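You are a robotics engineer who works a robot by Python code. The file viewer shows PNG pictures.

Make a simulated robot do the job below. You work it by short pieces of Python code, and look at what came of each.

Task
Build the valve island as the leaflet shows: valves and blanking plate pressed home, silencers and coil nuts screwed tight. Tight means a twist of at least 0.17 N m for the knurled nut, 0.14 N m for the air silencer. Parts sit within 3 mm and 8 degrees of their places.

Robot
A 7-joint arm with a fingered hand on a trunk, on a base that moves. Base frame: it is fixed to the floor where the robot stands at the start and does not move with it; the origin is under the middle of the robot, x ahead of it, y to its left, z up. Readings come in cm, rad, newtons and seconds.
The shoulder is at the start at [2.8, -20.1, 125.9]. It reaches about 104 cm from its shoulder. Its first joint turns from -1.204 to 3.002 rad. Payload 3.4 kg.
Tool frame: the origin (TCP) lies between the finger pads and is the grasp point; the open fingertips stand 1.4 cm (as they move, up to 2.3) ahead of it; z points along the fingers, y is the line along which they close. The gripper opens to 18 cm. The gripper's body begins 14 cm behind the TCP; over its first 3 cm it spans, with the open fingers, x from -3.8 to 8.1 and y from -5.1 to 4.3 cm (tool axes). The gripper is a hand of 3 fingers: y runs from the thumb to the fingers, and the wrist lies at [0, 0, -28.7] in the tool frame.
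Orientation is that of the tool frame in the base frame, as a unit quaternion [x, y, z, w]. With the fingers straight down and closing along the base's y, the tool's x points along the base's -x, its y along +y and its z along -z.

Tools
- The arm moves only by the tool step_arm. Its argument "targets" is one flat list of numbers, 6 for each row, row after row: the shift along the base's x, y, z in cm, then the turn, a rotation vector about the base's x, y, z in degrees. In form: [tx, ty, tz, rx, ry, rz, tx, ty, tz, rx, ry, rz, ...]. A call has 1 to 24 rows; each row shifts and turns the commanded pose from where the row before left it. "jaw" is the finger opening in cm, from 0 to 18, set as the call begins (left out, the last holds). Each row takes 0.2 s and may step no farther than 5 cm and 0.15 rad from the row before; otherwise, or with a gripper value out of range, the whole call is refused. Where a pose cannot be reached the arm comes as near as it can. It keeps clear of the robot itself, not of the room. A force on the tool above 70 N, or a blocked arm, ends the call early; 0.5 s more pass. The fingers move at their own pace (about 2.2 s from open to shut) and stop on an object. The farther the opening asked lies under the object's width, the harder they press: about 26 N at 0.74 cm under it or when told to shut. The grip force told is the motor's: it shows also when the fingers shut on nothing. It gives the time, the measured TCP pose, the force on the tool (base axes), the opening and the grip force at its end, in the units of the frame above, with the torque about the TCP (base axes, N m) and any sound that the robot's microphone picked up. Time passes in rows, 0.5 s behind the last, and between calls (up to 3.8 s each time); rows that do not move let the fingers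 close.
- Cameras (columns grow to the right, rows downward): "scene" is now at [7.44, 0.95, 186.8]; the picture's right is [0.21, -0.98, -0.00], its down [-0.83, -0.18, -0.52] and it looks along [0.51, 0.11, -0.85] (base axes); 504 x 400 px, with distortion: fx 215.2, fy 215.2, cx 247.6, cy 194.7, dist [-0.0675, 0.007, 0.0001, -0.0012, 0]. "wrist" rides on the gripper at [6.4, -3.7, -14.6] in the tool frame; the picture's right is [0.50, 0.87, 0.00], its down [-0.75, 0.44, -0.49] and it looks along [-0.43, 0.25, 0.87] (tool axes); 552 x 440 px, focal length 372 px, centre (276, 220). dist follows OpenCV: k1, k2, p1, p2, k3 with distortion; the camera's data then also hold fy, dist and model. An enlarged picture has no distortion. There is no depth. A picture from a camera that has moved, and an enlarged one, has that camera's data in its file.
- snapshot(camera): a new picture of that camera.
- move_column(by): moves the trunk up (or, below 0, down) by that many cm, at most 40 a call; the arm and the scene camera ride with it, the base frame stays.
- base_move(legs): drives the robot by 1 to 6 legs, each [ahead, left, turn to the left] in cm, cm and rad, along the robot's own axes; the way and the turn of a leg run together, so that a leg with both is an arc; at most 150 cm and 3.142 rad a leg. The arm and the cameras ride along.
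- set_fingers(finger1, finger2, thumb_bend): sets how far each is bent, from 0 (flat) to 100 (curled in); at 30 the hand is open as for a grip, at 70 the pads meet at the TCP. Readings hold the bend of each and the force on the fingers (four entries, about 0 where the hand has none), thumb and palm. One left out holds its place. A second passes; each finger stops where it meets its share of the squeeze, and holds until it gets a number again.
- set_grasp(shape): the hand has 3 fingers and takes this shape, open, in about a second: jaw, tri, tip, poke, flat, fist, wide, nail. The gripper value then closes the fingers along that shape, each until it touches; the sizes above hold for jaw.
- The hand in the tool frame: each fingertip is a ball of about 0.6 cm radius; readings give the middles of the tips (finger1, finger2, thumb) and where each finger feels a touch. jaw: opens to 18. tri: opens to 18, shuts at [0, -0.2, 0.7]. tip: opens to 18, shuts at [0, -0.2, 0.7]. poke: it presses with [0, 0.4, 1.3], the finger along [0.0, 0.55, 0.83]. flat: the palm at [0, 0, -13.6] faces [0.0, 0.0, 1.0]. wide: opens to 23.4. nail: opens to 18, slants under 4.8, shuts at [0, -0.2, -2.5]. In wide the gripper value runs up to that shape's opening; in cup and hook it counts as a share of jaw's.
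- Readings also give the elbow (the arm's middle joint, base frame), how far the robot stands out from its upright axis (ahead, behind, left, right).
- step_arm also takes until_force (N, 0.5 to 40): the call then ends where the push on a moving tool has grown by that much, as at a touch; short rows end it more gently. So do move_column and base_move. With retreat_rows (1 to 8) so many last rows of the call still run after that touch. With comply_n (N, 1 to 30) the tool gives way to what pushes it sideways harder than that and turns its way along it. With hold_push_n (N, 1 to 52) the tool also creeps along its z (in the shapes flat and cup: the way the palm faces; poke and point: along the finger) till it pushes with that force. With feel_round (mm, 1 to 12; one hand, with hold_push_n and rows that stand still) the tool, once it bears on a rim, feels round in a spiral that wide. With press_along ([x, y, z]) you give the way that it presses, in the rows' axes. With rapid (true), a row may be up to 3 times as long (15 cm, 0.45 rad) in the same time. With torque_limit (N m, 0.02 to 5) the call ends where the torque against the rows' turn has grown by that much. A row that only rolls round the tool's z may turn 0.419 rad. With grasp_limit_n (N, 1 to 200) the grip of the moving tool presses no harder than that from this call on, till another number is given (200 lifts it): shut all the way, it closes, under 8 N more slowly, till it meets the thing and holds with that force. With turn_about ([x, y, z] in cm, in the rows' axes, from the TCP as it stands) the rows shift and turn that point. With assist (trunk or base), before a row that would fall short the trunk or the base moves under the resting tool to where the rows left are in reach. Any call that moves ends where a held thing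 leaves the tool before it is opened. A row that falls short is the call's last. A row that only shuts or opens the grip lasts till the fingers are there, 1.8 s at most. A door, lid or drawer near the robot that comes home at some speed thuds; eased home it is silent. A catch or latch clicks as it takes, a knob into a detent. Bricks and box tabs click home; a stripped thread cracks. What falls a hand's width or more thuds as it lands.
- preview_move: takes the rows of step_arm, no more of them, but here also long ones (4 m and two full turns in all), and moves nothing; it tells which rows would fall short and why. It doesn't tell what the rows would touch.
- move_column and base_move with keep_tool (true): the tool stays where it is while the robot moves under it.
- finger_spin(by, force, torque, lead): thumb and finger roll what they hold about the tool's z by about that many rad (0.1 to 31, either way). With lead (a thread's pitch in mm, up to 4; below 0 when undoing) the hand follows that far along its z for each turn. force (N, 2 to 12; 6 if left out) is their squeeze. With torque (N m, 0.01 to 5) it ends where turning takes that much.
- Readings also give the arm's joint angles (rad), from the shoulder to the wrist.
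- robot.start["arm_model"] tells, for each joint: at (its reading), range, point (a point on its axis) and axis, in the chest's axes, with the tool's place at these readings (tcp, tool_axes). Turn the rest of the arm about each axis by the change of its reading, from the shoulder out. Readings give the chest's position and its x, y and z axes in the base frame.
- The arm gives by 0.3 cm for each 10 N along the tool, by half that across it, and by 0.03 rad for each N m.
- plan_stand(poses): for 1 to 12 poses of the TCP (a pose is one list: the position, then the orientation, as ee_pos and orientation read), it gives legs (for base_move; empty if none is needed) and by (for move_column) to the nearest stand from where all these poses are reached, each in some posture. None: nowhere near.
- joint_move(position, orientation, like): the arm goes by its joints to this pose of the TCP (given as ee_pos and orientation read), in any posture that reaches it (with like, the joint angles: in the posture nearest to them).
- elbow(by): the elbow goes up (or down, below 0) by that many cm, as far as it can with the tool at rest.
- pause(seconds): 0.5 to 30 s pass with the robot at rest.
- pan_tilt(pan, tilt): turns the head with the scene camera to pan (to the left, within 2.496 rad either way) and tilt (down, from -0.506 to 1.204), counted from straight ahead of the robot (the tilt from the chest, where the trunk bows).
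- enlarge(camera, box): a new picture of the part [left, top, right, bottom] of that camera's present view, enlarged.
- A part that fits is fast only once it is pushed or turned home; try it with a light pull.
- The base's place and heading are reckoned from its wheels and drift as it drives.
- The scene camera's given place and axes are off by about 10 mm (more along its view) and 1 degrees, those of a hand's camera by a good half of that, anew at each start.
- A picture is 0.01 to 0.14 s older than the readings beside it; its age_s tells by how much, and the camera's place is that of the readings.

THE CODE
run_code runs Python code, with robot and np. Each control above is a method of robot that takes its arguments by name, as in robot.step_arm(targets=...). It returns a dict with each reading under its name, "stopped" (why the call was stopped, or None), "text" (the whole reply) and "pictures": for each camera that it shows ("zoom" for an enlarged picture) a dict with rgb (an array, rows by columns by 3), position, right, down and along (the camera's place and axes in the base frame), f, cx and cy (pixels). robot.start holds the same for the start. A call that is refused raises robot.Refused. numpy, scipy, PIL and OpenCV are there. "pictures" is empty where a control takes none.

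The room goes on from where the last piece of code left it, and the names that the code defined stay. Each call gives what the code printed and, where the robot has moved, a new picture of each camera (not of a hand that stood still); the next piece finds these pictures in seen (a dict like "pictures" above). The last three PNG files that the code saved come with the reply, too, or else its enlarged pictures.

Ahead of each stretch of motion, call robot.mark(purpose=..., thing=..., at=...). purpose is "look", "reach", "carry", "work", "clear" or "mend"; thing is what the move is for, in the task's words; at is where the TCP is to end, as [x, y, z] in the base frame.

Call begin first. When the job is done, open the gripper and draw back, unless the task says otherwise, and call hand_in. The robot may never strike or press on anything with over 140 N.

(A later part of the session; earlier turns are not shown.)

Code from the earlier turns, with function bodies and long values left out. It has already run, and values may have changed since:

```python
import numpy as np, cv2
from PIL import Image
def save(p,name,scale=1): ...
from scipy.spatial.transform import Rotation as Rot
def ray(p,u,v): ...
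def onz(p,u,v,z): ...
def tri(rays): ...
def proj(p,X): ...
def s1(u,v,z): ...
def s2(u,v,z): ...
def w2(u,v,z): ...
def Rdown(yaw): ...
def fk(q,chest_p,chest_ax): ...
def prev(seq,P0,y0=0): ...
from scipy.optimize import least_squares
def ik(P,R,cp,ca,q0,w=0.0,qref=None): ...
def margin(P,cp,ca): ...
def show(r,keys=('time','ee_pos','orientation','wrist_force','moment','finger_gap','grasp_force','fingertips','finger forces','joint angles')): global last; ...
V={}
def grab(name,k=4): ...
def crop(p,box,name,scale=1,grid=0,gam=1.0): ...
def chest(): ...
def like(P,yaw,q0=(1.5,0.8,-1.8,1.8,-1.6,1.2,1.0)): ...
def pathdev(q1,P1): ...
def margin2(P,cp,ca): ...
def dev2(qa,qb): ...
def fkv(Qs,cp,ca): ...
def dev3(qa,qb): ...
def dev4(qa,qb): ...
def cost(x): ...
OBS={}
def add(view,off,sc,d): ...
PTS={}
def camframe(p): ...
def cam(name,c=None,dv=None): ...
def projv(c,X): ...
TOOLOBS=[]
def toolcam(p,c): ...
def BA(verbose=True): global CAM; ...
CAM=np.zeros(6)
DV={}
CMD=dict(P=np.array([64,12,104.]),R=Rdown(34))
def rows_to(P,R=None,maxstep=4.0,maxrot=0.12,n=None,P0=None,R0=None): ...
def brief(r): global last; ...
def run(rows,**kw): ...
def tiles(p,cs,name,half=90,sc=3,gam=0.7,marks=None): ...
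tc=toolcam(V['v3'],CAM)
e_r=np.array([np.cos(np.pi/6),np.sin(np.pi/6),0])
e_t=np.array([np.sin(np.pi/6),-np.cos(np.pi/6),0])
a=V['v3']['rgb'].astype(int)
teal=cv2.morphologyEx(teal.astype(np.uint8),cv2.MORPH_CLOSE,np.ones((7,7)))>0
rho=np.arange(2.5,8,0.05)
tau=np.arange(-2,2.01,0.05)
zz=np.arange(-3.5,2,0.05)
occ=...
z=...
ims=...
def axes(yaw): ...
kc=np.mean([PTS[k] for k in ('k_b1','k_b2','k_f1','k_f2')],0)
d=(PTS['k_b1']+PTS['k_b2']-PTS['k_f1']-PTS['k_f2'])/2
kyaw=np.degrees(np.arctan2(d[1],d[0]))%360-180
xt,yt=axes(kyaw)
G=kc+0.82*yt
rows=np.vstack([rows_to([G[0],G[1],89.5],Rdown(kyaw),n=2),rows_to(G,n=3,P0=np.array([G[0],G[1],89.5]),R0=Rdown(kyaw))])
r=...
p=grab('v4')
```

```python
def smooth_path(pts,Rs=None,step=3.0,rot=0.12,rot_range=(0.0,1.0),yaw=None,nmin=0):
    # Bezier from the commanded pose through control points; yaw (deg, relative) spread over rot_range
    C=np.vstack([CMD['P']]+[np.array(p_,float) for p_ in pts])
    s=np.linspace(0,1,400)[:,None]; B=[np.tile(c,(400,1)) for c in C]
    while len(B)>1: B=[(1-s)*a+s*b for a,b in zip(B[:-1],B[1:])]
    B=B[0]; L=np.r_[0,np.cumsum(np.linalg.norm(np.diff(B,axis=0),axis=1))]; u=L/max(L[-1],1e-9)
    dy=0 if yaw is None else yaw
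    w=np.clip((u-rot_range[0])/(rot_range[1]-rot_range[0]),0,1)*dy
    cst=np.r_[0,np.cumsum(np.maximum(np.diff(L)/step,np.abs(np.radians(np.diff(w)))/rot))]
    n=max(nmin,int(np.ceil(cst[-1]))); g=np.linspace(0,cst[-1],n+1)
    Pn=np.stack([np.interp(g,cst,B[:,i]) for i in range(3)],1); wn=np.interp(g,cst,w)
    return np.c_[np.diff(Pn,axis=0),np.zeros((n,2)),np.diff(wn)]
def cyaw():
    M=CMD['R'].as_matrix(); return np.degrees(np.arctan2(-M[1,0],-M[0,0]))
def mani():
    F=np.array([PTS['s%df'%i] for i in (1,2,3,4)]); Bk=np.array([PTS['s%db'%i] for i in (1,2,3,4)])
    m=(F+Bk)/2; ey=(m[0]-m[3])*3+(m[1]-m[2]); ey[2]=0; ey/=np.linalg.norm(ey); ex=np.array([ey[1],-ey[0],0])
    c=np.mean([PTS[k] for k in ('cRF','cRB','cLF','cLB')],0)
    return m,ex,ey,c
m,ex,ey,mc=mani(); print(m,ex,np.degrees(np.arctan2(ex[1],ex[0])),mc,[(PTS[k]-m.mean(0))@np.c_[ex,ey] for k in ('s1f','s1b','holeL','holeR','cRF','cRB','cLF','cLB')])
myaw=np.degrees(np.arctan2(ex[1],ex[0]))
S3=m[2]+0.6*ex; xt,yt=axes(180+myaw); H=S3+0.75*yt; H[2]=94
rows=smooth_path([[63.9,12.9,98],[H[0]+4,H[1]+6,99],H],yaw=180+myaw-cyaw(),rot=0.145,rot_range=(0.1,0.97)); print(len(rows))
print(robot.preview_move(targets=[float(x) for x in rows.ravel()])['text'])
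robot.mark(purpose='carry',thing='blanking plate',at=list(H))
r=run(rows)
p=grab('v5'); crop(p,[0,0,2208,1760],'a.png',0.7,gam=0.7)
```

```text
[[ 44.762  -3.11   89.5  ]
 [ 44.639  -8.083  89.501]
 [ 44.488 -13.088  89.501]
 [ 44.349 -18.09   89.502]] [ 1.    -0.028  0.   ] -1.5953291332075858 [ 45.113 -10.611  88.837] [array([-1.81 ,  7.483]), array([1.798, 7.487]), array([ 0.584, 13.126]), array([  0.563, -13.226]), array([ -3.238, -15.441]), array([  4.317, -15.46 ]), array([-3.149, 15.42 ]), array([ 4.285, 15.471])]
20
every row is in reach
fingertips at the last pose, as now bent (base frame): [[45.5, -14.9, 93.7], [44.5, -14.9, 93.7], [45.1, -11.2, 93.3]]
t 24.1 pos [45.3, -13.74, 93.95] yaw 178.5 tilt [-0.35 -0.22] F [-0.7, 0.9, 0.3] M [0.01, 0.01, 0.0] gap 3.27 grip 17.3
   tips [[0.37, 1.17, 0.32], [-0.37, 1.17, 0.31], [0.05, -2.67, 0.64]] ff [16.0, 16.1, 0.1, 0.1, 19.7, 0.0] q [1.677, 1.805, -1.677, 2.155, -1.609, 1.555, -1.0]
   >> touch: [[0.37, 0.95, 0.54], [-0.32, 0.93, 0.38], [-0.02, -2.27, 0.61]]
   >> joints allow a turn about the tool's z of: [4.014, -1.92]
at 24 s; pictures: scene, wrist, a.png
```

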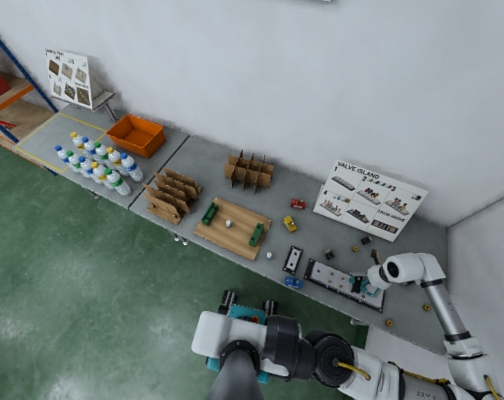

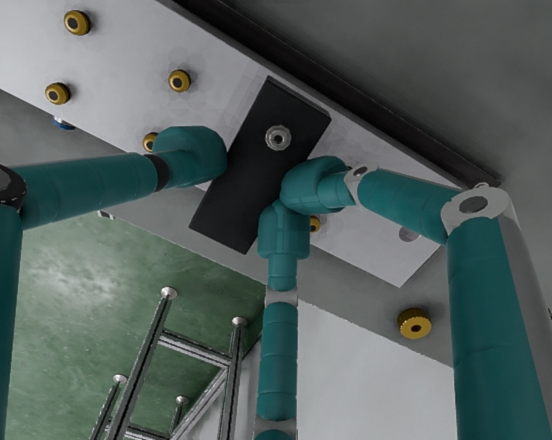

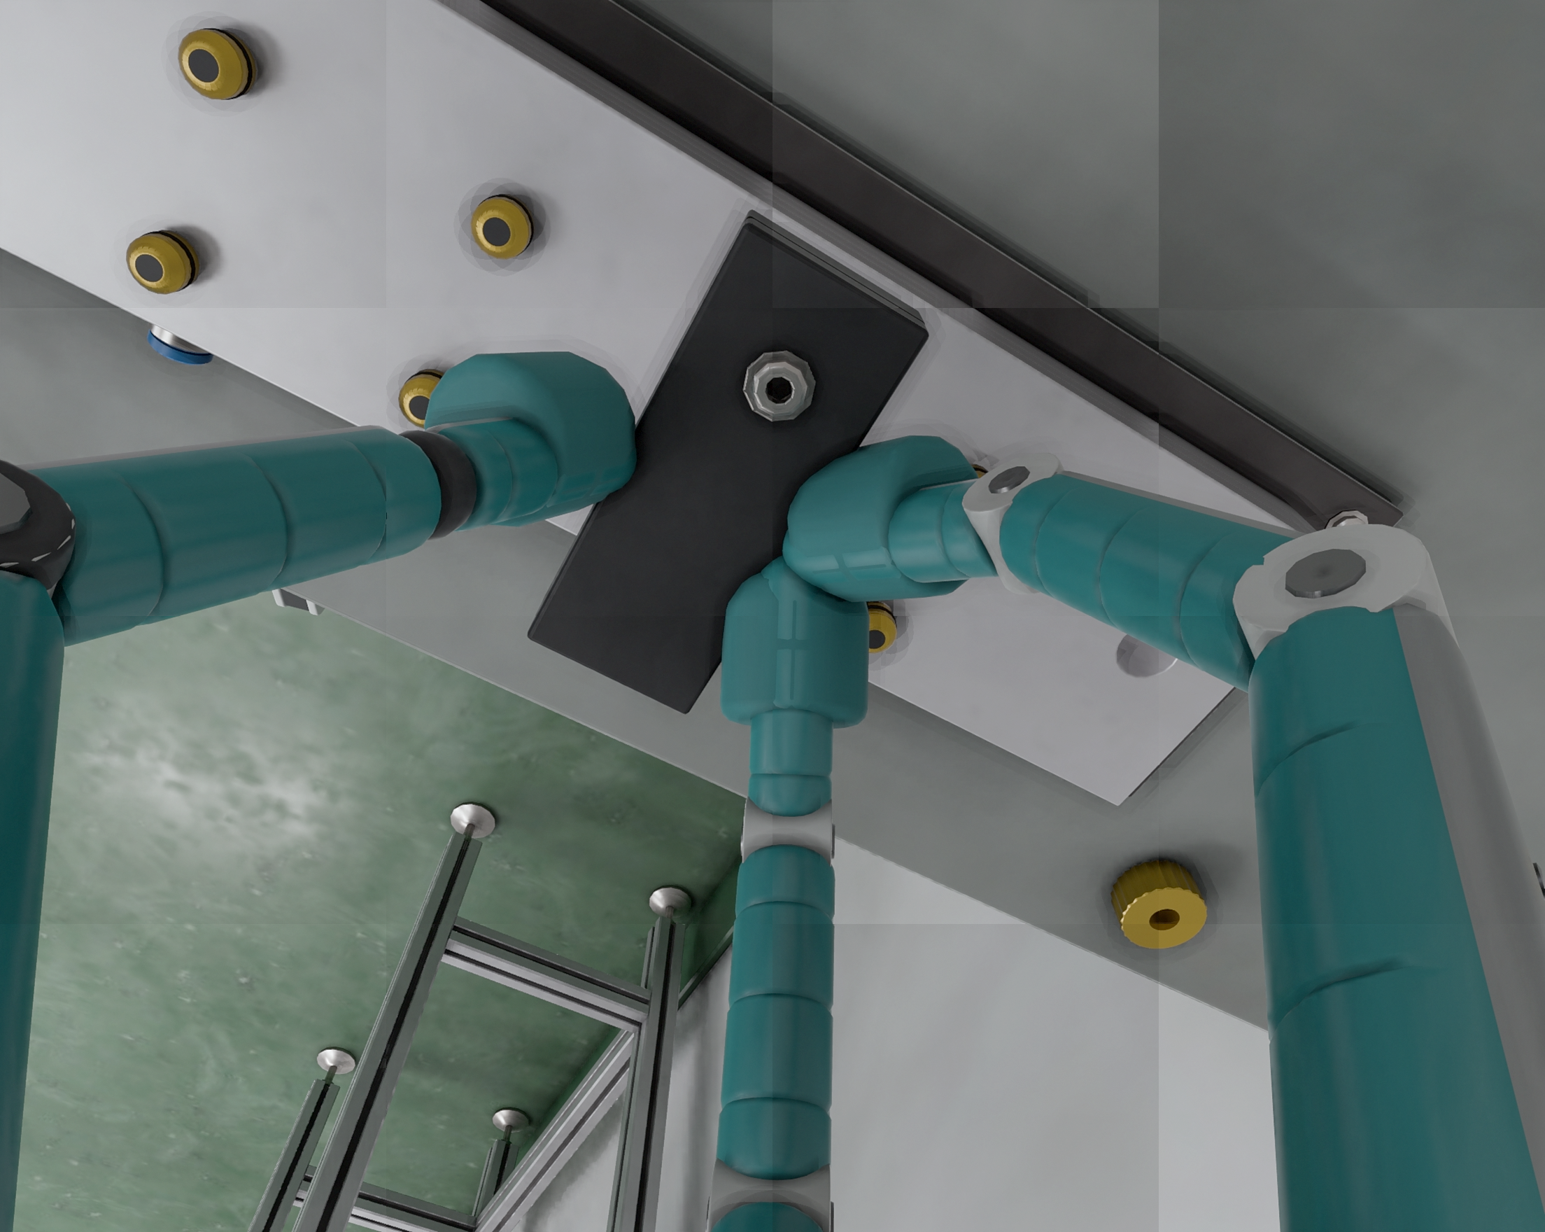

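```python
def tiles(p,cs,name,half=40,sc=4,gam=0.6,cols=4):
    ims=[]
    for k,(u,v) in cs.items():
        M=np.array([[sc,0,half*sc-sc*u+(sc-1)/2],[0,sc,half*sc-sc*v+(sc-1)/2]],float)
        a=cv2.warpAffine(p['rgb'],M,(2*half*sc,2*half*sc),flags=cv2.INTER_CUBIC)
        a=(255*(a/255.)**gam).astype(np.uint8); c=half*sc
        for x0,y0,x1,y1 in [(c-14,c,c-4,c),(c+4,c,c+14,c),(c,c-14,c,c-4),(c,c+4,c,c+14)]: cv2.line(a,(x0,y0),(x1,y1),(255,0,255),1)
        cv2.putText(a,k,(4,16),0,0.55,(0,255,0),1); a[0]=255;a[:,0]=255
        ims.append(a)
    while len(ims)%cols: ims.append(np.zeros_like(ims[0]))
    Image.fromarray(np.vstack([np.hstack(ims[i:i+cols]) for i in range(0,len(ims),cols)])).save(name)
def darkblob(p,u,v,R=40,bright=False):
    u0,v0=int(u)-R,int(v)-R
    a=np.asarray(Image.fromarray(p['rgb']).crop((u0,v0,u0+2*R,v0+2*R))).astype(float); a=cv2.GaussianBlur(a,(0,0),0.8)
    ref=np.median(a[R-2:R+3,R-2:R+3].reshape(-1,3),0); dist=np.linalg.norm(a-ref,axis=2)
    n,lab=cv2.connectedComponents((dist<(bright or 30)).astype(np.uint8)); mk=lab==lab[R,R]
    cs,_=cv2.findContours(mk.astype(np.uint8),cv2.RETR_EXTERNAL,cv2.CHAIN_APPROX_NONE); c=max(cs,key=len)
    (x,y),(w,h),an=cv2.fitEllipse(c)
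    return (u0+x+0.5,v0+y+0.5),(round(w+1,1),round(h+1,1))
p=V['v5']; o5={}
for k,uv in dict(s1b=(204,65),s1f=(148,267),s2b=(494,230)).items():
    o5[k],sz=darkblob(p,uv[0]/0.7,uv[1]/0.7); print(k,o5[k],sz,projv(cam(p),PTS[k]))
o5['cRF']=(1118/0.7,805/0.7); print(projv(cam(p),PTS['cRF']),o5['cRF'])
K5={k:(u/0.7,v/0.7) for k,(u,v) in dict(k_b1=(748,222),k_b2=(929,335),k_f1=(527,635),k_f2=(688,714),k_screw=(779,390)).items()}
tiles(p,{**o5,**K5},'a.png',cols=5,half=36)
```

```text
s1b (291.0095977783203, 93.9051513671875) (37.3, 50.5) [[297.087  88.941]]
s1f (213.09552383422852, 383.1122245788574) (32.0, 43.8) [[217.924 380.327]]
s2b (709.8386917114258, 331.25782775878906) (36.3, 42.0) [[715.177 325.509]]
[[1602.866 1159.54 ]] (1597.1428571428573, 1150.0)
at 24 s; pictures: a.png
```

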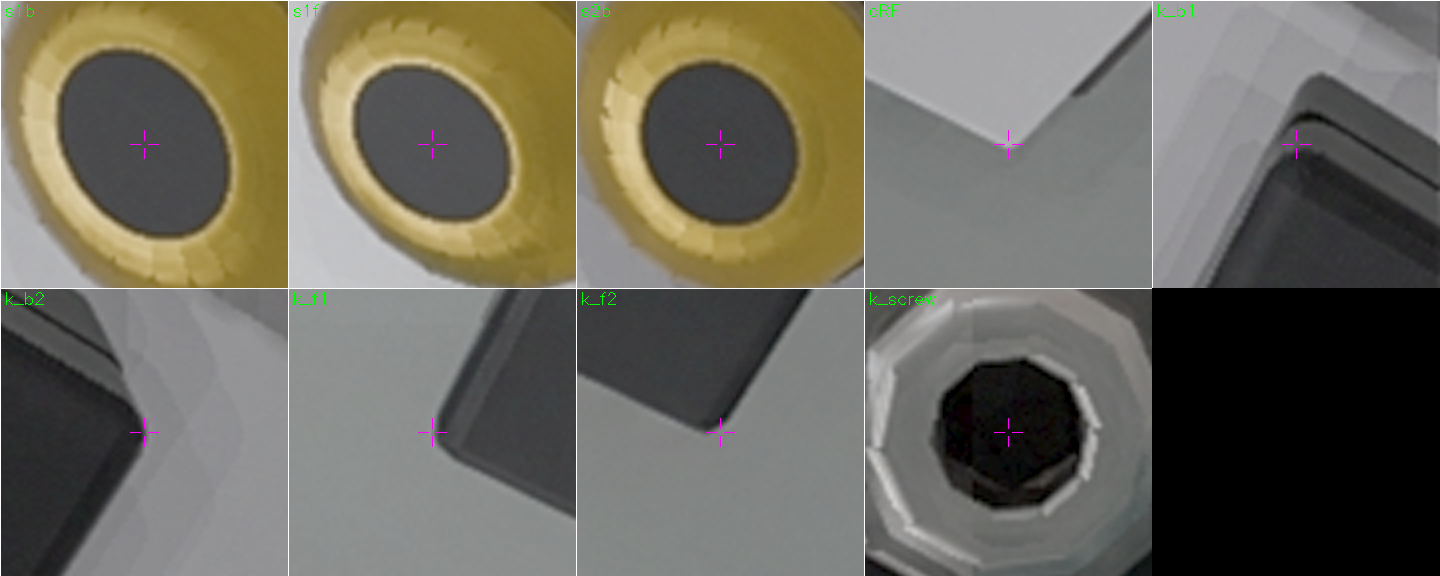

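```python
OBS['v5']=dict(o5); OBS['v5']['s4f']=(873/0.7+0.0,632/0.7); del OBS['v5']['s4f']
OBS['v5']['nutB']=(1164/0.7,918/0.7)
BA()
m,ex,ey,mc=mani(); myaw=np.degrees(np.arctan2(ex[1],ex[0])); print(m,myaw,mc,[(PTS[k]-m.mean(0))@np.c_[ex,ey] for k in ('s1f','s1b','holeL','holeR','cRF','cRB','cLF','cLB')])
def partframe(f1,f2,b1,b2):
    c=(f1+f2+b1+b2)/4; x=(b1+b2-f1-f2); x[2]=0; x/=np.linalg.norm(x); y=np.array([-x[1],x[0],0]); return c,np.c_[x,y,[0,0,1]]
ZT=np.mean([PTS[k][2] for k in ('r_0f2','r_0b2','y_0f1','y_0f2')]); print('table',ZT)
c,A=partframe(*[PTS['k_'+k] for k in ('f1','f2','b1','b2')]); c[2]=ZT
KM={k:(PTS[k]-c)@A for k in PTS if k.startswith('k_')}; print(KM)
for pre in 'yr':
    c,A=partframe(*[PTS[pre+'_'+k] for k in ('f1','f2','b1','b2')]); c[2]=ZT
    print(pre,c,np.degrees(np.arctan2(A[1,0],A[0,0])),{k:(PTS[k]-c)@A for k in PTS if k.startswith(pre+'_')})
def pnp(view,model,obs,c0,yaw0,tiltsd=0.2,zsd=5):
    cc=cam(view); ks=list(obs); M=np.array([model[k] for k in ks]); uv=np.array([obs[k] for k in ks])
    def f(x):
        R=Rot.from_rotvec([x[3],x[4],0])*Rot.from_euler('z',x[5])
        return np.r_[(projv(cc,R.apply(M)+x[:3])-uv).ravel()/1.5,x[3:5]/tiltsd,(x[2]-c0[2])/zsd]
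    s=least_squares(f,np.r_[c0,0,0,np.radians(yaw0)]); x=s.x; sd=np.sqrt(np.diag(np.linalg.inv(s.jac.T@s.jac)))
    print('pose',x[:3],'tilt about x,y',np.degrees(x[3:5]),'yaw %.2f'%np.degrees(x[5]),'res',np.round(s.fun[:-3]*1.5,1),'sd',sd[:3],np.degrees(sd[3:]))
    return x[:3],Rot.from_rotvec([x[3],x[4],0])*Rot.from_euler('z',x[5])
kp,kR=pnp('v5',KM,K5,[45,-13,92.3],myaw)
K4={k:(450+u,250+v) for k,(u,v) in dict(k_b1=(599,105),k_b2=(861,267),k_f1=(290,683),k_f2=(517,794),k_screw=(644,343)).items()}
pnp('v4',KM,K4,[64,12,85.2],213)
```

```text
CAM deg [-0.144  0.015  0.108] cm [0.31  0.33  0.372] sd [0.092 0.101 0.11 ] [0.04  0.037 0.067]
v1 rms 0.71 dv [-0.7  0.5  0.1] [-0.02 -0.   -0.02] []
v2 rms 0.73 dv [-1.2  0.7 -0.1] [ 0.   -0.04 -0.05] []
v0 rms 0.58 dv [ 1.1 -0.9 -2.6] [-0.24 -0.5   0.01] []
v3 rms 0.65 dv [ 1.2 -1.2  1.1] [0.01 0.05 0.05] []
v5 rms 0.34 dv [-0.5  0.2 -0.7] [ 0.01 -0.01  0.01] []
[[ 44.729  -3.079  89.498]
 [ 44.591  -8.06   89.502]
 [ 44.447 -13.061  89.5  ]
 [ 44.301 -18.068  89.499]] -1.6348862688114185 [ 45.119 -10.524  88.664] [array([-1.798,  7.49 ]), array([1.794, 7.491]), array([ 0.634, 13.247]), array([  0.6  , -13.228]), array([ -3.202, -15.448]), array([  4.366, -15.471]), array([-3.114, 15.558]), array([ 4.353, 15.601])]
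table 85.23356561569936
{'k_b1': array([3.643, 1.458, 1.531]), 'k_b2': array([ 3.63 , -1.458,  1.522]), 'k_f1': array([-3.623,  1.471,  1.523]), 'k_f2': array([-3.65 , -1.471,  1.523]), 'k_screw': array([ 1.971, -0.01 ,  1.746])}
y [62.692 21.219 85.234] 50.67000714239518 {'y_f1': array([-3.683, -1.487,  2.77 ]), 'y_f2': array([-3.667,  1.487,  2.776]), 'y_b1': array([ 3.66 , -1.471,  3.8  ]), 'y_b2': array([3.691, 1.471, 3.808]), 'y_stem': array([-1.199, -0.018,  6.781]), 'y_screw': array([ 2.714, -0.023,  4.117]), 'y_0f1': array([-3.711, -1.469, -0.001]), 'y_0f2': array([-3.703,  1.486,  0.002])}
r [75.501 20.795 85.234] 101.09423383434078 {'r_f1': array([-3.656, -1.454,  2.774]), 'r_f2': array([-3.655,  1.454,  2.772]), 'r_b1': array([ 3.669, -1.468,  3.804]), 'r_b2': array([3.642, 1.468, 3.798]), 'r_m2': array([0.479, 1.471, 3.799]), 'r_stem': array([-1.19 , -0.019,  6.771]), 'r_btn': array([1.19 , 0.005, 3.953]), 'r_screw': array([ 2.713, -0.025,  4.115]), 'r_0f2': array([-3.698,  1.511,  0.001]), 'r_0b2': array([ 3.606,  1.518, -0.002])}
pose [ 45.453 -12.99   92.159] tilt about x,y [-1.94   1.451] yaw -1.43 res [-1.1  1.2  0.9 -0.3  0.3 -0.  -0.9  0.1  0.8 -1. ] sd [0.03  0.025 0.054] [0.808 0.559 0.135]
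pose [64.417 12.392 85.482] tilt about x,y [1.563 1.951] yaw 213.06 res [-0.9  1.2  0.3 -0.7 -0.7 -1.   0.2  0.6  1.1 -0.3] sd [0.023 0.031 0.056] [0.709 0.568 0.131]
at 24 s; pictures: none, as the robot has not moved
```

```python
def align(pp,pR,tp,tR,view):
    # commanded pose that brings the held part (pp,pR as seen in view) to (tp,tR)
    Pm=V[view]['P']+DV.get(view,np.zeros(6))[3:]
    dR=tR*pR.inv(); Pn=np.array(tp)+dR.apply(Pm-pp)
    return CMD['P']+(Pn-Pm),dR*CMD['R']
ZM=mc[2]; ST={i+1:np.r_[(m[i]+0.6*ex)[:2],ZM] for i in range(4)}; RM=Rot.from_euler('z',myaw,degrees=True)
kR2=Rot.from_rotvec(np.radians([-1.5,1.25,0]))*Rot.from_euler('z',-1.43,degrees=True)
Pn,Rn=align(kp,kR2,ST[3]+[0,0,1.25],RM,'v5'); print(CMD['P'],Pn,'home z',Pn[2]-1.25)
zhome=Pn[2]-1.25
robot.mark(purpose='carry',thing='blanking plate',at=[Pn[0],Pn[1],zhome])
rows=np.vstack([rows_to(Pn,Rn,n=4),np.tile([0,0,-0.15,0,0,0],(9,1))])
r=run(rows,until_force=6)
p=grab('v6'); crop(p,[300,100,1900,1400],'a.png',0.8,gam=0.7)
```

```text
[ 45.067 -13.855  94.   ] [ 44.619 -13.989  91.731] home z 90.48142519989148
t 27.2 pos [44.76, -13.9, 90.99] yaw 178.3 tilt [1.4 1.7] F [0.2, 2.0, -1.6] M [0.01, -0.05, 0.0] gap 3.26 grip 18.1
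   tips [[0.37, 1.17, 0.32], [-0.37, 1.17, 0.31], [0.05, -2.67, 0.64]] ff [15.6, 15.8, 0.0, 0.0, 20.6, 0.0] q [1.634, 1.85, -1.728, 2.169, -1.646, 1.435, -1.026]
   >> touch: [[0.35, 0.95, 0.41], [-0.14, 0.92, 0.55], [-0.03, -2.37, 0.59]]
   >> joints allow a turn about the tool's z of: [4.014, -1.92]
   >> stopped in row 12: the force on the tool changed by as much as was asked; the commanded pose now lies on the row's line, as far along as the tool got
   stopped: stopped in row 12: the force on the tool changed by as much as was asked; the commanded pose now lies on the row's line, as far along as the tool got
at 27 s; pictures: scene, wrist, a.png
```

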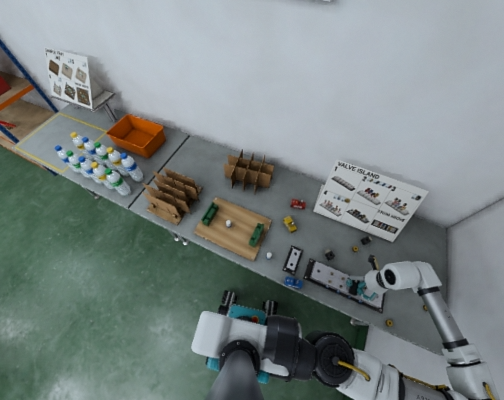

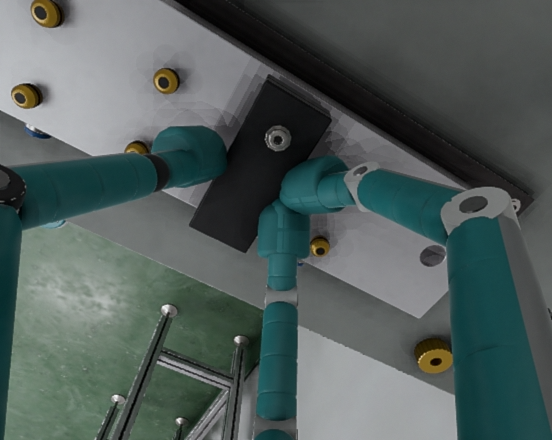

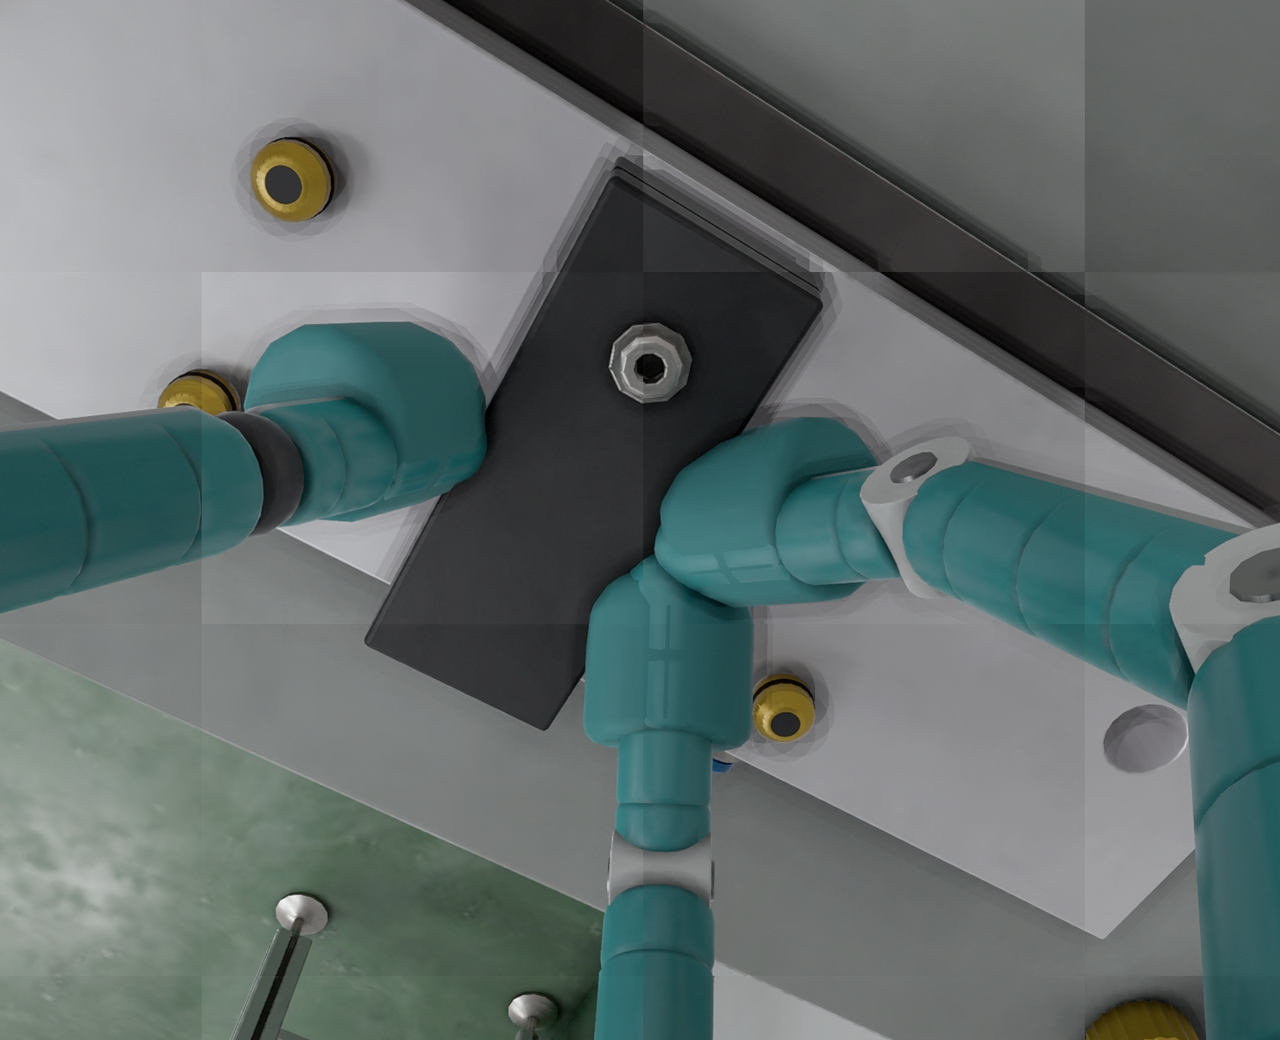

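```python
def autospig(view,names=None,tol=25):
    p=V[view]; o={}
    for k in names or ['s%d%s'%(i,j) for i in (1,2,3,4) for j in 'fb']:
        u,v=projv(cam(view),PTS[k])[0]
        if not(45<u<2160 and 45<v<1715): continue
        try: uv,sz=darkblob(p,u,v)
        except Exception as e: continue
        dist=np.linalg.norm(PTS[k]-cam(view)['position']); dep=(PTS[k]-cam(view)['position'])@cam(view)['along']
        exp=0.49*p['f']/dep
        ring=np.array([p['rgb'][int(uv[1]+1.25*sz[1]/2*np.sin(a)),int(uv[0]+1.25*sz[1]/2*np.cos(a))] for a in np.linspace(0,6.28,16)]).astype(int) if max(sz)<70 else np.zeros((2,3))
        ok=0.8<max(sz)/exp<1.3 and np.hypot(uv[0]-u,uv[1]-v)<tol and ((ring[:,0]-ring[:,2])>15).mean()>0.9
        if ok: o[k]=uv
    print(view,{k:np.round(np.array(uv)-projv(cam(view),PTS[k])[0],1) for k,uv in o.items()})
    return o
OBS['v6']=autospig('v6'); add('v6',(300,100),0.8,dict(cRF=(1103,939),holeR=(1145,738)))
BA()
m,ex,ey,mc=mani(); myaw=np.degrees(np.arctan2(ex[1],ex[0])); ZM=mc[2]; ST={i+1:np.r_[(m[i]+0.6*ex)[:2],ZM] for i in range(4)}; RM=Rot.from_euler('z',myaw,degrees=True)
K6={k:(300+u/0.8,100+v/0.8) for k,(u,v) in dict(k_b1=(615,176),k_b2=(823,304),k_f1=(364,642),k_f2=(546,731),k_screw=(650,368)).items()}
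kp,kR=pnp('v6',KM,K6,[45,-13,89.2],myaw); print(ST[3],myaw)
```

```text
v6 {'s2b': array([-6. , -5.2])}
CAM deg [-0.13   0.022  0.129] cm [0.31  0.336 0.392] sd [0.091 0.1   0.105] [0.04  0.037 0.064]
v1 rms 0.73 dv [-0.6  0.5  0.2] [-0.02  0.01 -0.02] []
v2 rms 0.73 dv [-1.1  0.6 -0.1] [ 0.   -0.03 -0.05] []
v0 rms 0.56 dv [ 1.1 -1.  -2.6] [-0.24 -0.47  0.01] []
v3 rms 0.66 dv [ 1.3 -1.2  1.1] [0.01 0.05 0.05] []
v5 rms 0.56 dv [-0.7  0.2 -0.7] [0.02 0.02 0.03] []
v6 rms 0.62 dv [ 0.3 -0.2 -0.1] [-0.01 -0.03 -0.02] []
pose [ 45.034 -13.069  89.309] tilt about x,y [ 0.295 -1.889] yaw -1.76 res [-1.2  0.5  0.3  0.9 -0.2  0.1 -0.1 -0.   1.2 -1.5] sd [0.028 0.023 0.056] [0.771 0.534 0.129]
[ 45.045 -13.058  88.666] -1.6561609520376441
at 27 s; pictures: none, as the robot has not moved
```

```python
robot.mark(purpose='work',thing='blanking plate',at=[44.75,-13.9,90.4])
rows=np.zeros((9,6)); rows[:3,4]=0.45; rows[:3,0]=0.013
r=run(rows,hold_push_n=20,press_along=[0,0,-1])
p=grab('v7'); crop(p,[300,100,1900,1400],'a.png',0.8,gam=0.7)
```

```text
t 29.1 pos [44.6, -13.88, 90.3] yaw 178.2 tilt [0.03 1.72] F [3.5, -0.3, 17.3] M [0.05, -0.03, -0.09] gap 3.37 grip 18.1
   tips [[0.37, 1.17, 0.32], [-0.35, 1.14, 0.17], [0.05, -2.67, 0.64]] ff [0.0, 0.1, 0.0, 0.0, 21.7, 0.0] q [1.614, 1.827, -1.738, 2.14, -1.637, 1.424, -1.033]
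   >> mean force: [2.59, -0.43, 18.6]
   >> touch: [-, -, [-0.01, -2.17, 0.59]]
   >> joints allow a turn about the tool's z of: [4.014, -1.92]
   >> heard: snap
   stopped: None
at 29 s; pictures: scene, wrist, a.png
```

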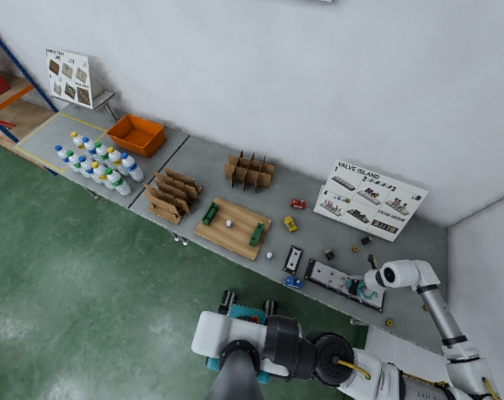

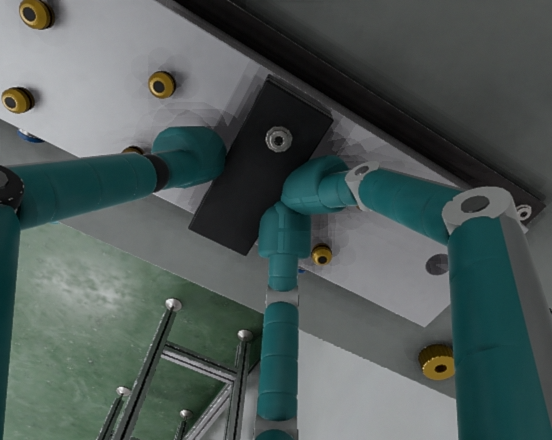

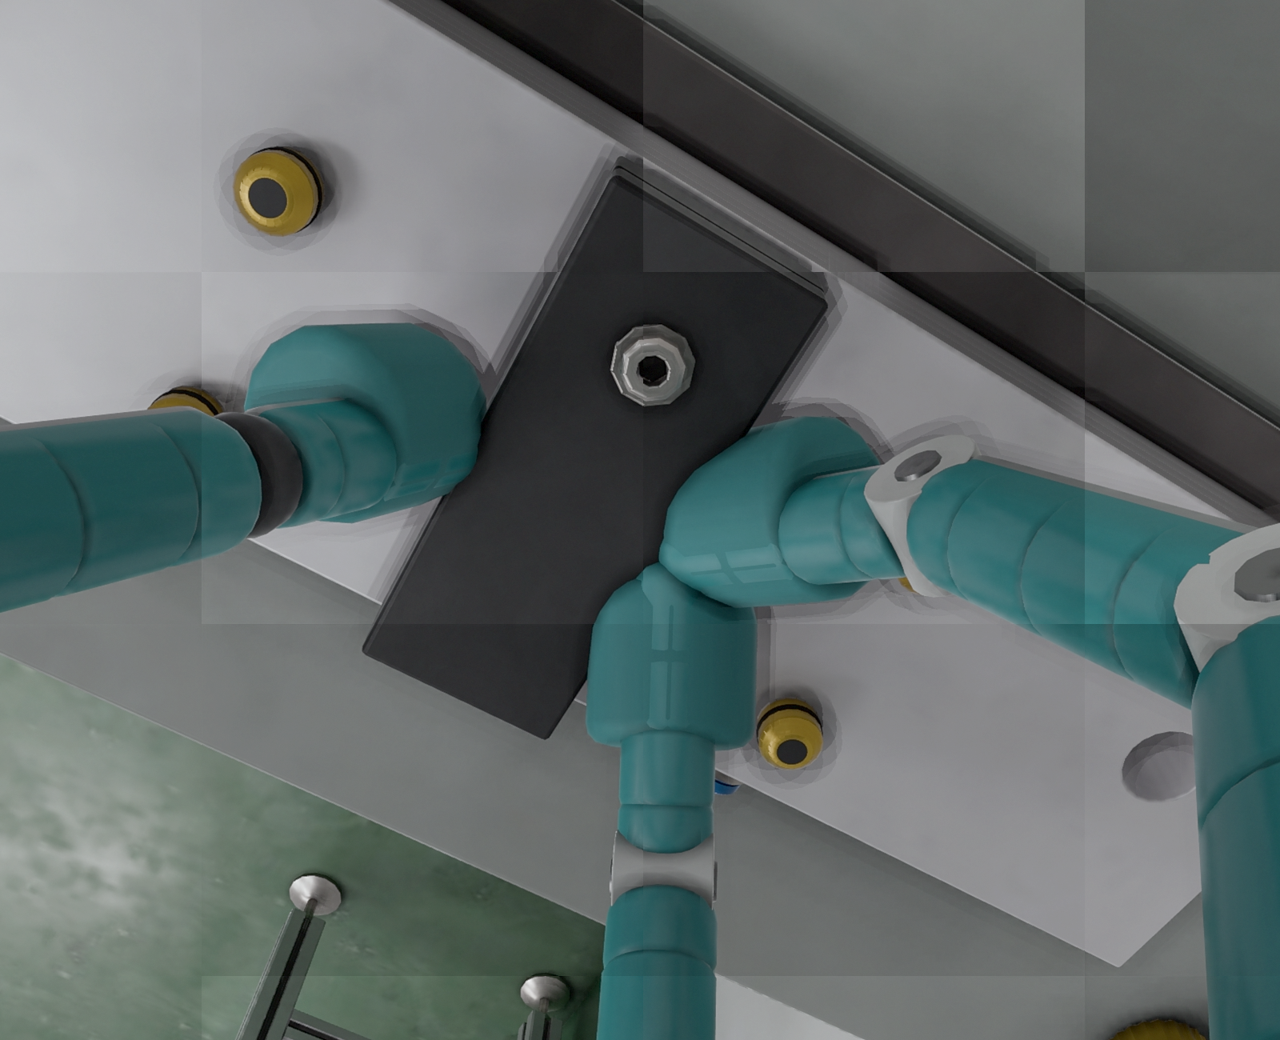

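```python
OBS['v7']=autospig('v7'); add('v7',(300,100),0.8,dict(cRF=(1119,967),s4f=(792,752)))
BA(False)
K7={k:(300+u/0.8,100+v/0.8) for k,(u,v) in dict(k_b1=(617,175),k_b2=(828,303),k_f1=(362,650),k_f2=(546,740),k_screw=(653,371)).items()}
kp,kR=pnp('v7',KM,K7,[45,-13,88.7],myaw); print(ST[3])
def sync():
    CMD['P']=np.array(last['ee_pos'],float); CMD['R']=Rot.from_quat(last['orientation'])
def withtilt(rows,Rgoal,lo=0,hi=None):
    # spread the small remaining rotation to Rgoal over the rows
    R=CMD['R']
    for w in rows: R=Rot.from_rotvec(np.radians(w[3:]))*R
    e=(Rgoal*R.inv()); hi=len(rows) if hi is None else hi
    out=rows.copy(); Rc=CMD['R']; Rp=CMD['R']
    for i,w in enumerate(rows):
        Rc=Rot.from_rotvec(np.radians(w[3:]))*Rc; s=np.clip((i+1-lo)/(hi-lo),0,1)
        Rn=Rot.from_rotvec(e.as_rotvec()*s)*Rc; out[i,3:]=np.degrees((Rn*Rp.inv()).as_rotvec()); Rp=Rn
    return out
if abs(kp[2]-ZM)<0.12:
    robot.mark(purpose='clear',thing='blanking plate',at=[44.6,-13.9,94])
    r=run([[0,0,0.55,0,0,0],[0,0,0,0,0,0],[0,0,0.15,0,0,0],[0,0,1.2,0,0,0],[0,0,2.2,0,0,0]],jaw=5.2); sync()
    p=grab('v8'); crop(p,[300,0,1900,1300],'a.png',0.8,gam=0.7)
```

```text
v7 {'s2b': array([ -5.8, -14. ])}
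pose [ 45.1   -13.003  88.77 ] tilt about x,y [ 0.787 -0.064] yaw -1.76 res [-1.3  0.3  0.3  2.5 -0.8  0.5  1.  -0.4  0.9 -3. ] sd [0.028 0.023 0.053] [0.763 0.528 0.129]
[ 45.045 -13.058  88.666]
t 31.4 pos [44.68, -13.83, 93.65] yaw 178.3 tilt [-0.32  1.61] F [-0.3, 0.3, 0.0] M [0.02, 0.0, 0.01] gap 5.22 grip 0.1
   tips [[2.84, 1.7, 0.68], [-2.79, 1.63, 0.71], [-0.07, -3.26, 0.7]] ff [0.0, 0.1, 0.0, 0.0, 0.1, 0.0] q [1.628, 1.833, -1.649, 2.152, -1.587, 1.518, -1.03]
   >> joints allow a turn about the tool's z of: [4.014, -1.92]
at 31 s; pictures: scene, wrist, a.png
```

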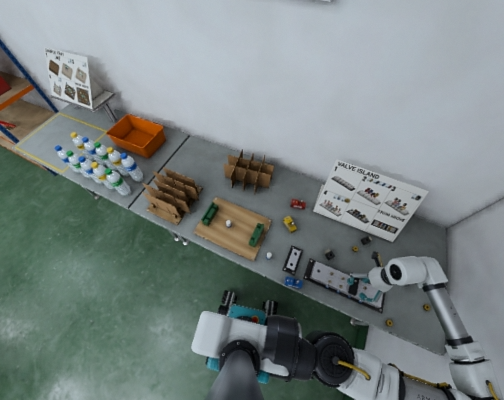

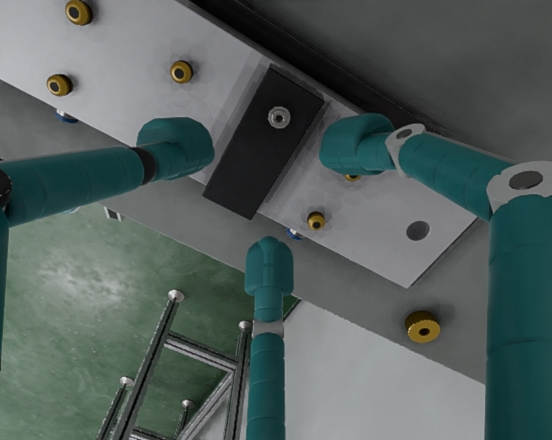

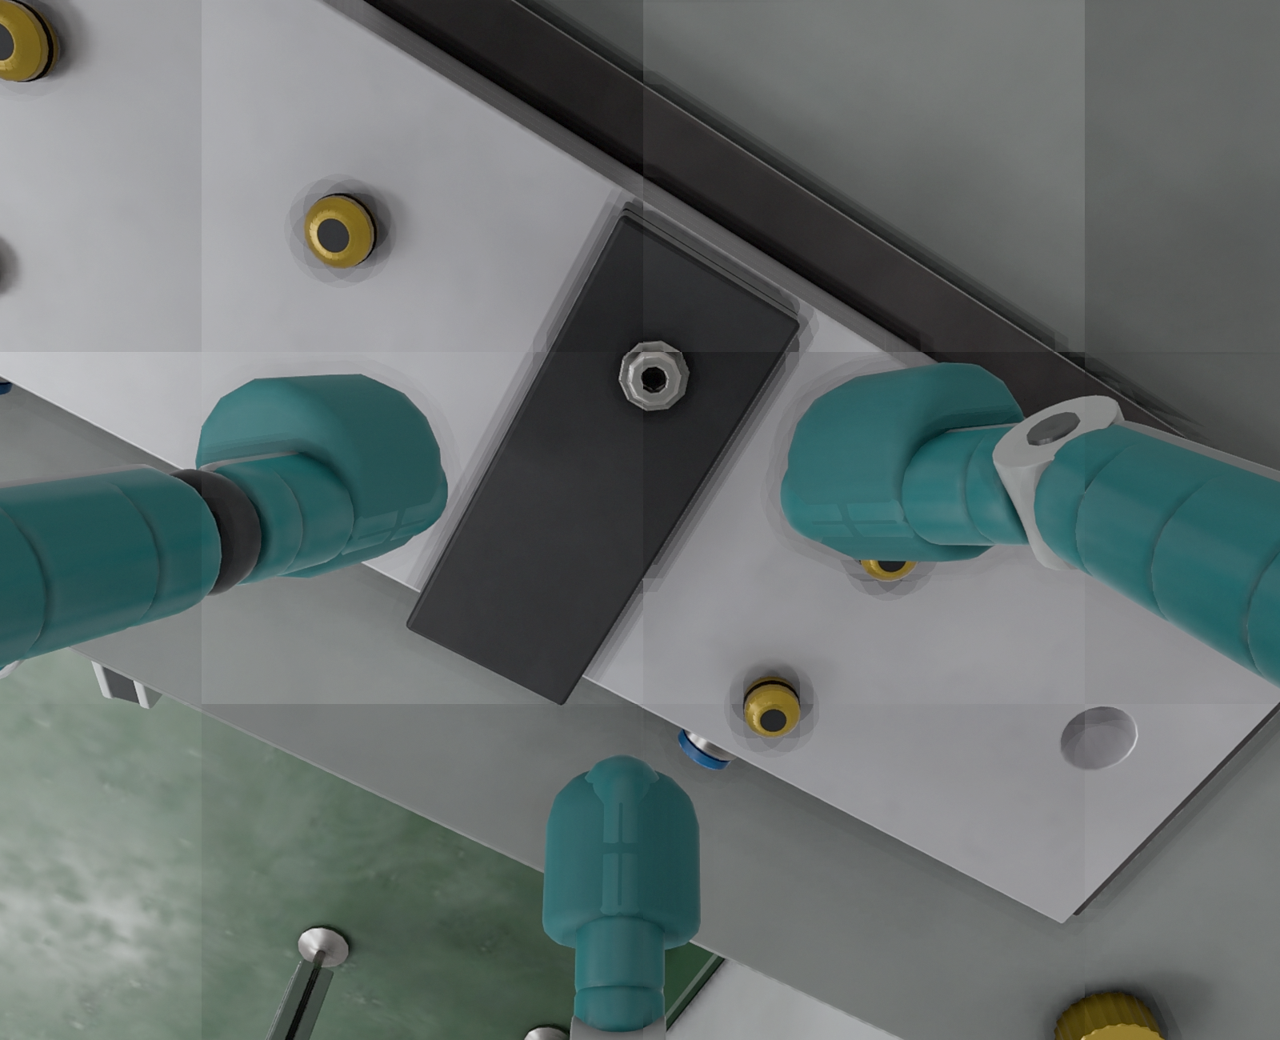

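```python
def autospig(view,names=None,tol=25):
    p=V[view]; o={}
    for k in names or ['s%d%s'%(i,j) for i in (1,2,3,4) for j in 'fb']:
        u,v=projv(cam(view),PTS[k])[0]
        if not(45<u<2160 and 45<v<1715): continue
        try: uv,sz=darkblob(p,u,v,bright=22)
        except Exception as e: continue
        dep=(PTS[k]-cam(view)['position'])@cam(view)['along']; exp=0.47*p['f']/dep
        if not 0.8<max(sz)/exp<1.3: continue
        ring=np.array([p['rgb'][int(uv[1]+1.3*max(sz)/2*np.sin(a)),int(uv[0]+1.3*max(sz)/2*np.cos(a))] for a in np.linspace(0,6.28,24)]).astype(int)
        if np.hypot(uv[0]-u,uv[1]-v)<tol and ((ring[:,0]-ring[:,2])>10).mean()>0.6 and ((ring[:,1]-ring[:,0])>12).sum()==0: o[k]=uv
    print(view,{k:np.round(np.array(uv)-projv(cam(view),PTS[k])[0],1) for k,uv in o.items()})
    return o
for v in ('v6','v7','v8'): OBS.setdefault(v,{}).update(autospig(v))
add('v8',(300,0),0.8,dict(cRF=(1062,923),holeR=(1099,738)))
OBS['v8']['nutB']=(423*4+0.,329*4+0.); del OBS['v8']['nutB']
BA()
def upd():
    global m,ex,ey,mc,myaw,ZM,ST,RM
    m,ex,ey,mc=mani(); myaw=np.degrees(np.arctan2(ex[1],ex[0])); ZM=mc[2]; ST={i+1:np.r_[(m[i]+0.6*ex)[:2],ZM] for i in range(4)}; RM=Rot.from_euler('z',myaw,degrees=True)
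upd()
K8={k:(300+u/0.8,v/0.8) for k,(u,v) in dict(k_b1=(624,215),k_b2=(799,324),k_f1=(406,627),k_f2=(564,705),k_screw=(654,378)).items()}
kp,kR=pnp('v8',KM,K8,[45,-13,88.7],myaw); print(ST[3])
c,A=partframe(*[PTS['y_'+k] for k in ('f1','f2','b1','b2')]); ydir=np.degrees(np.arctan2(A[1,0],A[0,0]))
G=PTS['y_stem'].copy(); G[2]=ZT+5.3+0.7; print(G,ydir)
gy=ydir+150
rows=np.vstack([smooth_path([[45,-13,100],[G[0],G[1],103],[G[0],G[1],95]],yaw=gy-cyaw()%360,step=3.5),np.tile([0,0,(G[2]-95)/3,0,0,0],(3,1))])
rows=withtilt(rows,Rdown(gy),0,6); print(len(rows))
robot.mark(purpose='reach',thing='yellow valve',at=list(G))
r=run(rows,jaw=3.2)
p=grab('v9'); crop(p,[400,100,1800,1400],'a.png',0.9,gam=0.7)
```

```text
v6 {'s1f': array([-2.1, -1.4]), 's1b': array([-1.9, -2.3]), 's2b': array([-0.1, -0.1]), 's4f': array([-0. ,  0.6])}
v7 {'s1b': array([-2.1, -2.6]), 's2b': array([-0.4, -0.5]), 's4f': array([-0.1, -0. ])}
v8 {'s1f': array([-4.4, -1.7]), 's1b': array([-4.8, -2.7]), 's2b': array([-2.7, -0.5]), 's4f': array([-1.3,  1. ])}
CAM deg [-0.129  0.032  0.123] cm [0.308 0.34  0.439] sd [0.09  0.097 0.1  ] [0.039 0.036 0.061]
v1 rms 0.73 dv [-0.5  0.5  0.2] [-0.01  0.01 -0.02] []
v2 rms 0.73 dv [-1.1  0.6 -0.2] [ 0.01 -0.03 -0.05] []
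v0 rms 0.58 dv [ 1.  -0.9 -2.6] [-0.22 -0.44  0.01] []
v3 rms 0.66 dv [ 1.4 -1.3  1.1] [0.01 0.05 0.06] []
v5 rms 0.57 dv [-0.3 -0.1 -0.8] [0.06 0.05 0.05] []
v6 rms 0.5 dv [-0.  -0.3  0.4] [ 0.02 -0.   -0.01] []
v7 rms 0.34 dv [-0.2  0.2 -0.4] [-0.07 -0.05 -0.01] []
v8 rms 0.27 dv [0.2 0.1 0.1] [-0.   -0.02 -0.03] []
pose [ 45.07  -12.988  88.756] tilt about x,y [1.518 0.407] yaw -1.56 res [-0.8  0.5  0.2 -0.4  0.1 -0.4 -0.5  0.3  1.  -0.1] sd [0.037 0.031 0.078] [1.04  0.758 0.154]
[ 45.061 -13.038  88.656]
[61.958 20.31  91.234] 50.65433217376859
15
t 34.8 pos [61.9, 20.13, 91.25] yaw -159.4 tilt [0.23 0.04] F [0.5, -0.3, -0.1] M [0.01, -0.01, 0.0] gap 3.16 grip 0.1
   tips [[1.89, 1.19, 0.71], [-1.96, 1.1, 0.72], [0.01, -2.18, 0.71]] ff [0.0, 0.0, 0.0, 0.0, 0.1, 0.0] q [1.557, 0.733, -1.639, 1.67, -1.623, 1.477, -0.796]
   >> joints allow a turn about the tool's z of: [3.84, -2.094]
at 35 s; pictures: scene, wrist, a.png
```

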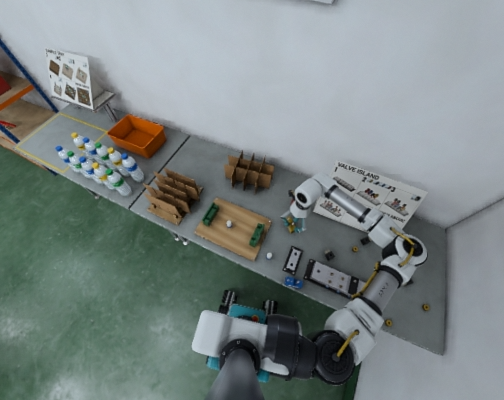

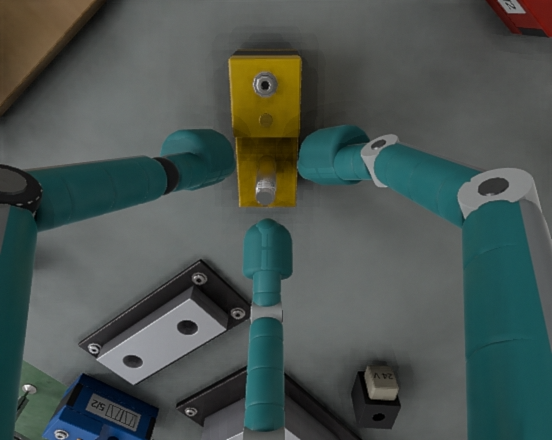

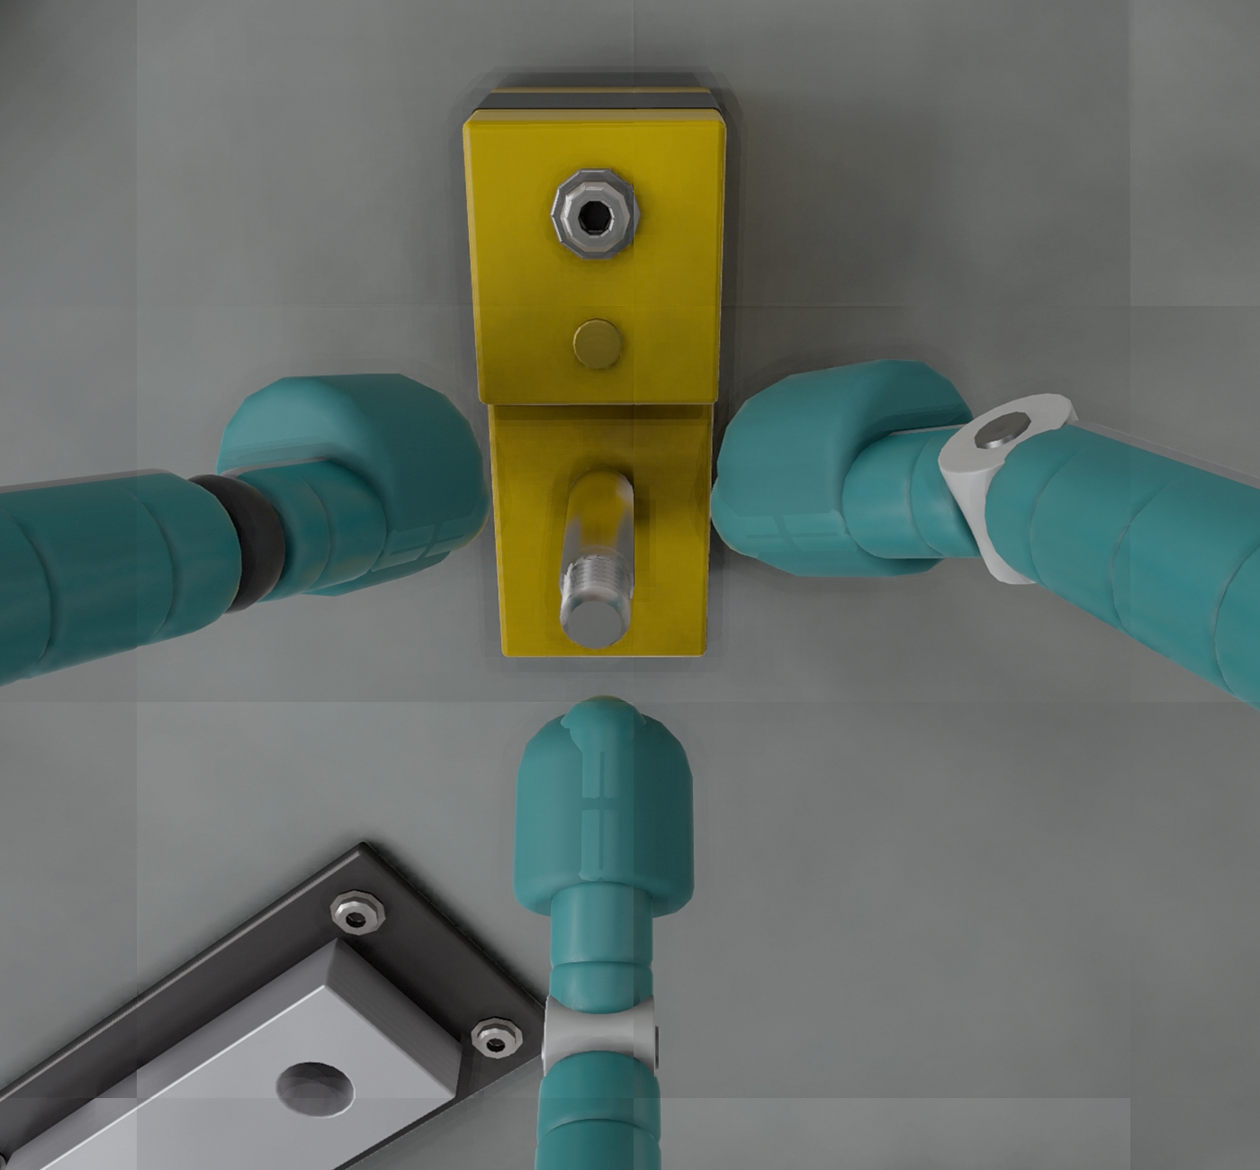

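```python
add('v9',(400,100),0.9,dict(y_b1=(464,121),y_b2=(726,119),y_f1=(502,657),y_f2=(707,656),y_stem=(595,624),y_screw=(595,217),y_btn=(598,344),y_m1=(480,403),y_m2=(718,403),h2=(315,1089),hs1=(496,1042),hs2=(355,918)))
for k in ('y_b1','y_b2','y_f1','y_f2','hs1','hs2'): print(k,projv(cam('v9'),PTS[k])[0],OBS['v9'][k])
crop(V['v9'],[0,1250,1700,1760],'a.png',0.9,gam=0.7)
```

```text
y_b1 [1196.946  249.238] (915.5555555555555, 234.44444444444443)
y_b2 [910.273 247.196] (1206.6666666666665, 232.22222222222223)
y_f1 [1178.259  834.415] (957.7777777777777, 830.0)
y_f2 [954.662 834.762] (1185.5555555555557, 828.8888888888889)
hs1 [ 945.533 1269.824] (951.1111111111111, 1257.7777777777778)
hs2 [ 790.958 1133.735] (794.4444444444445, 1120.0)
at 35 s; pictures: a.png
```

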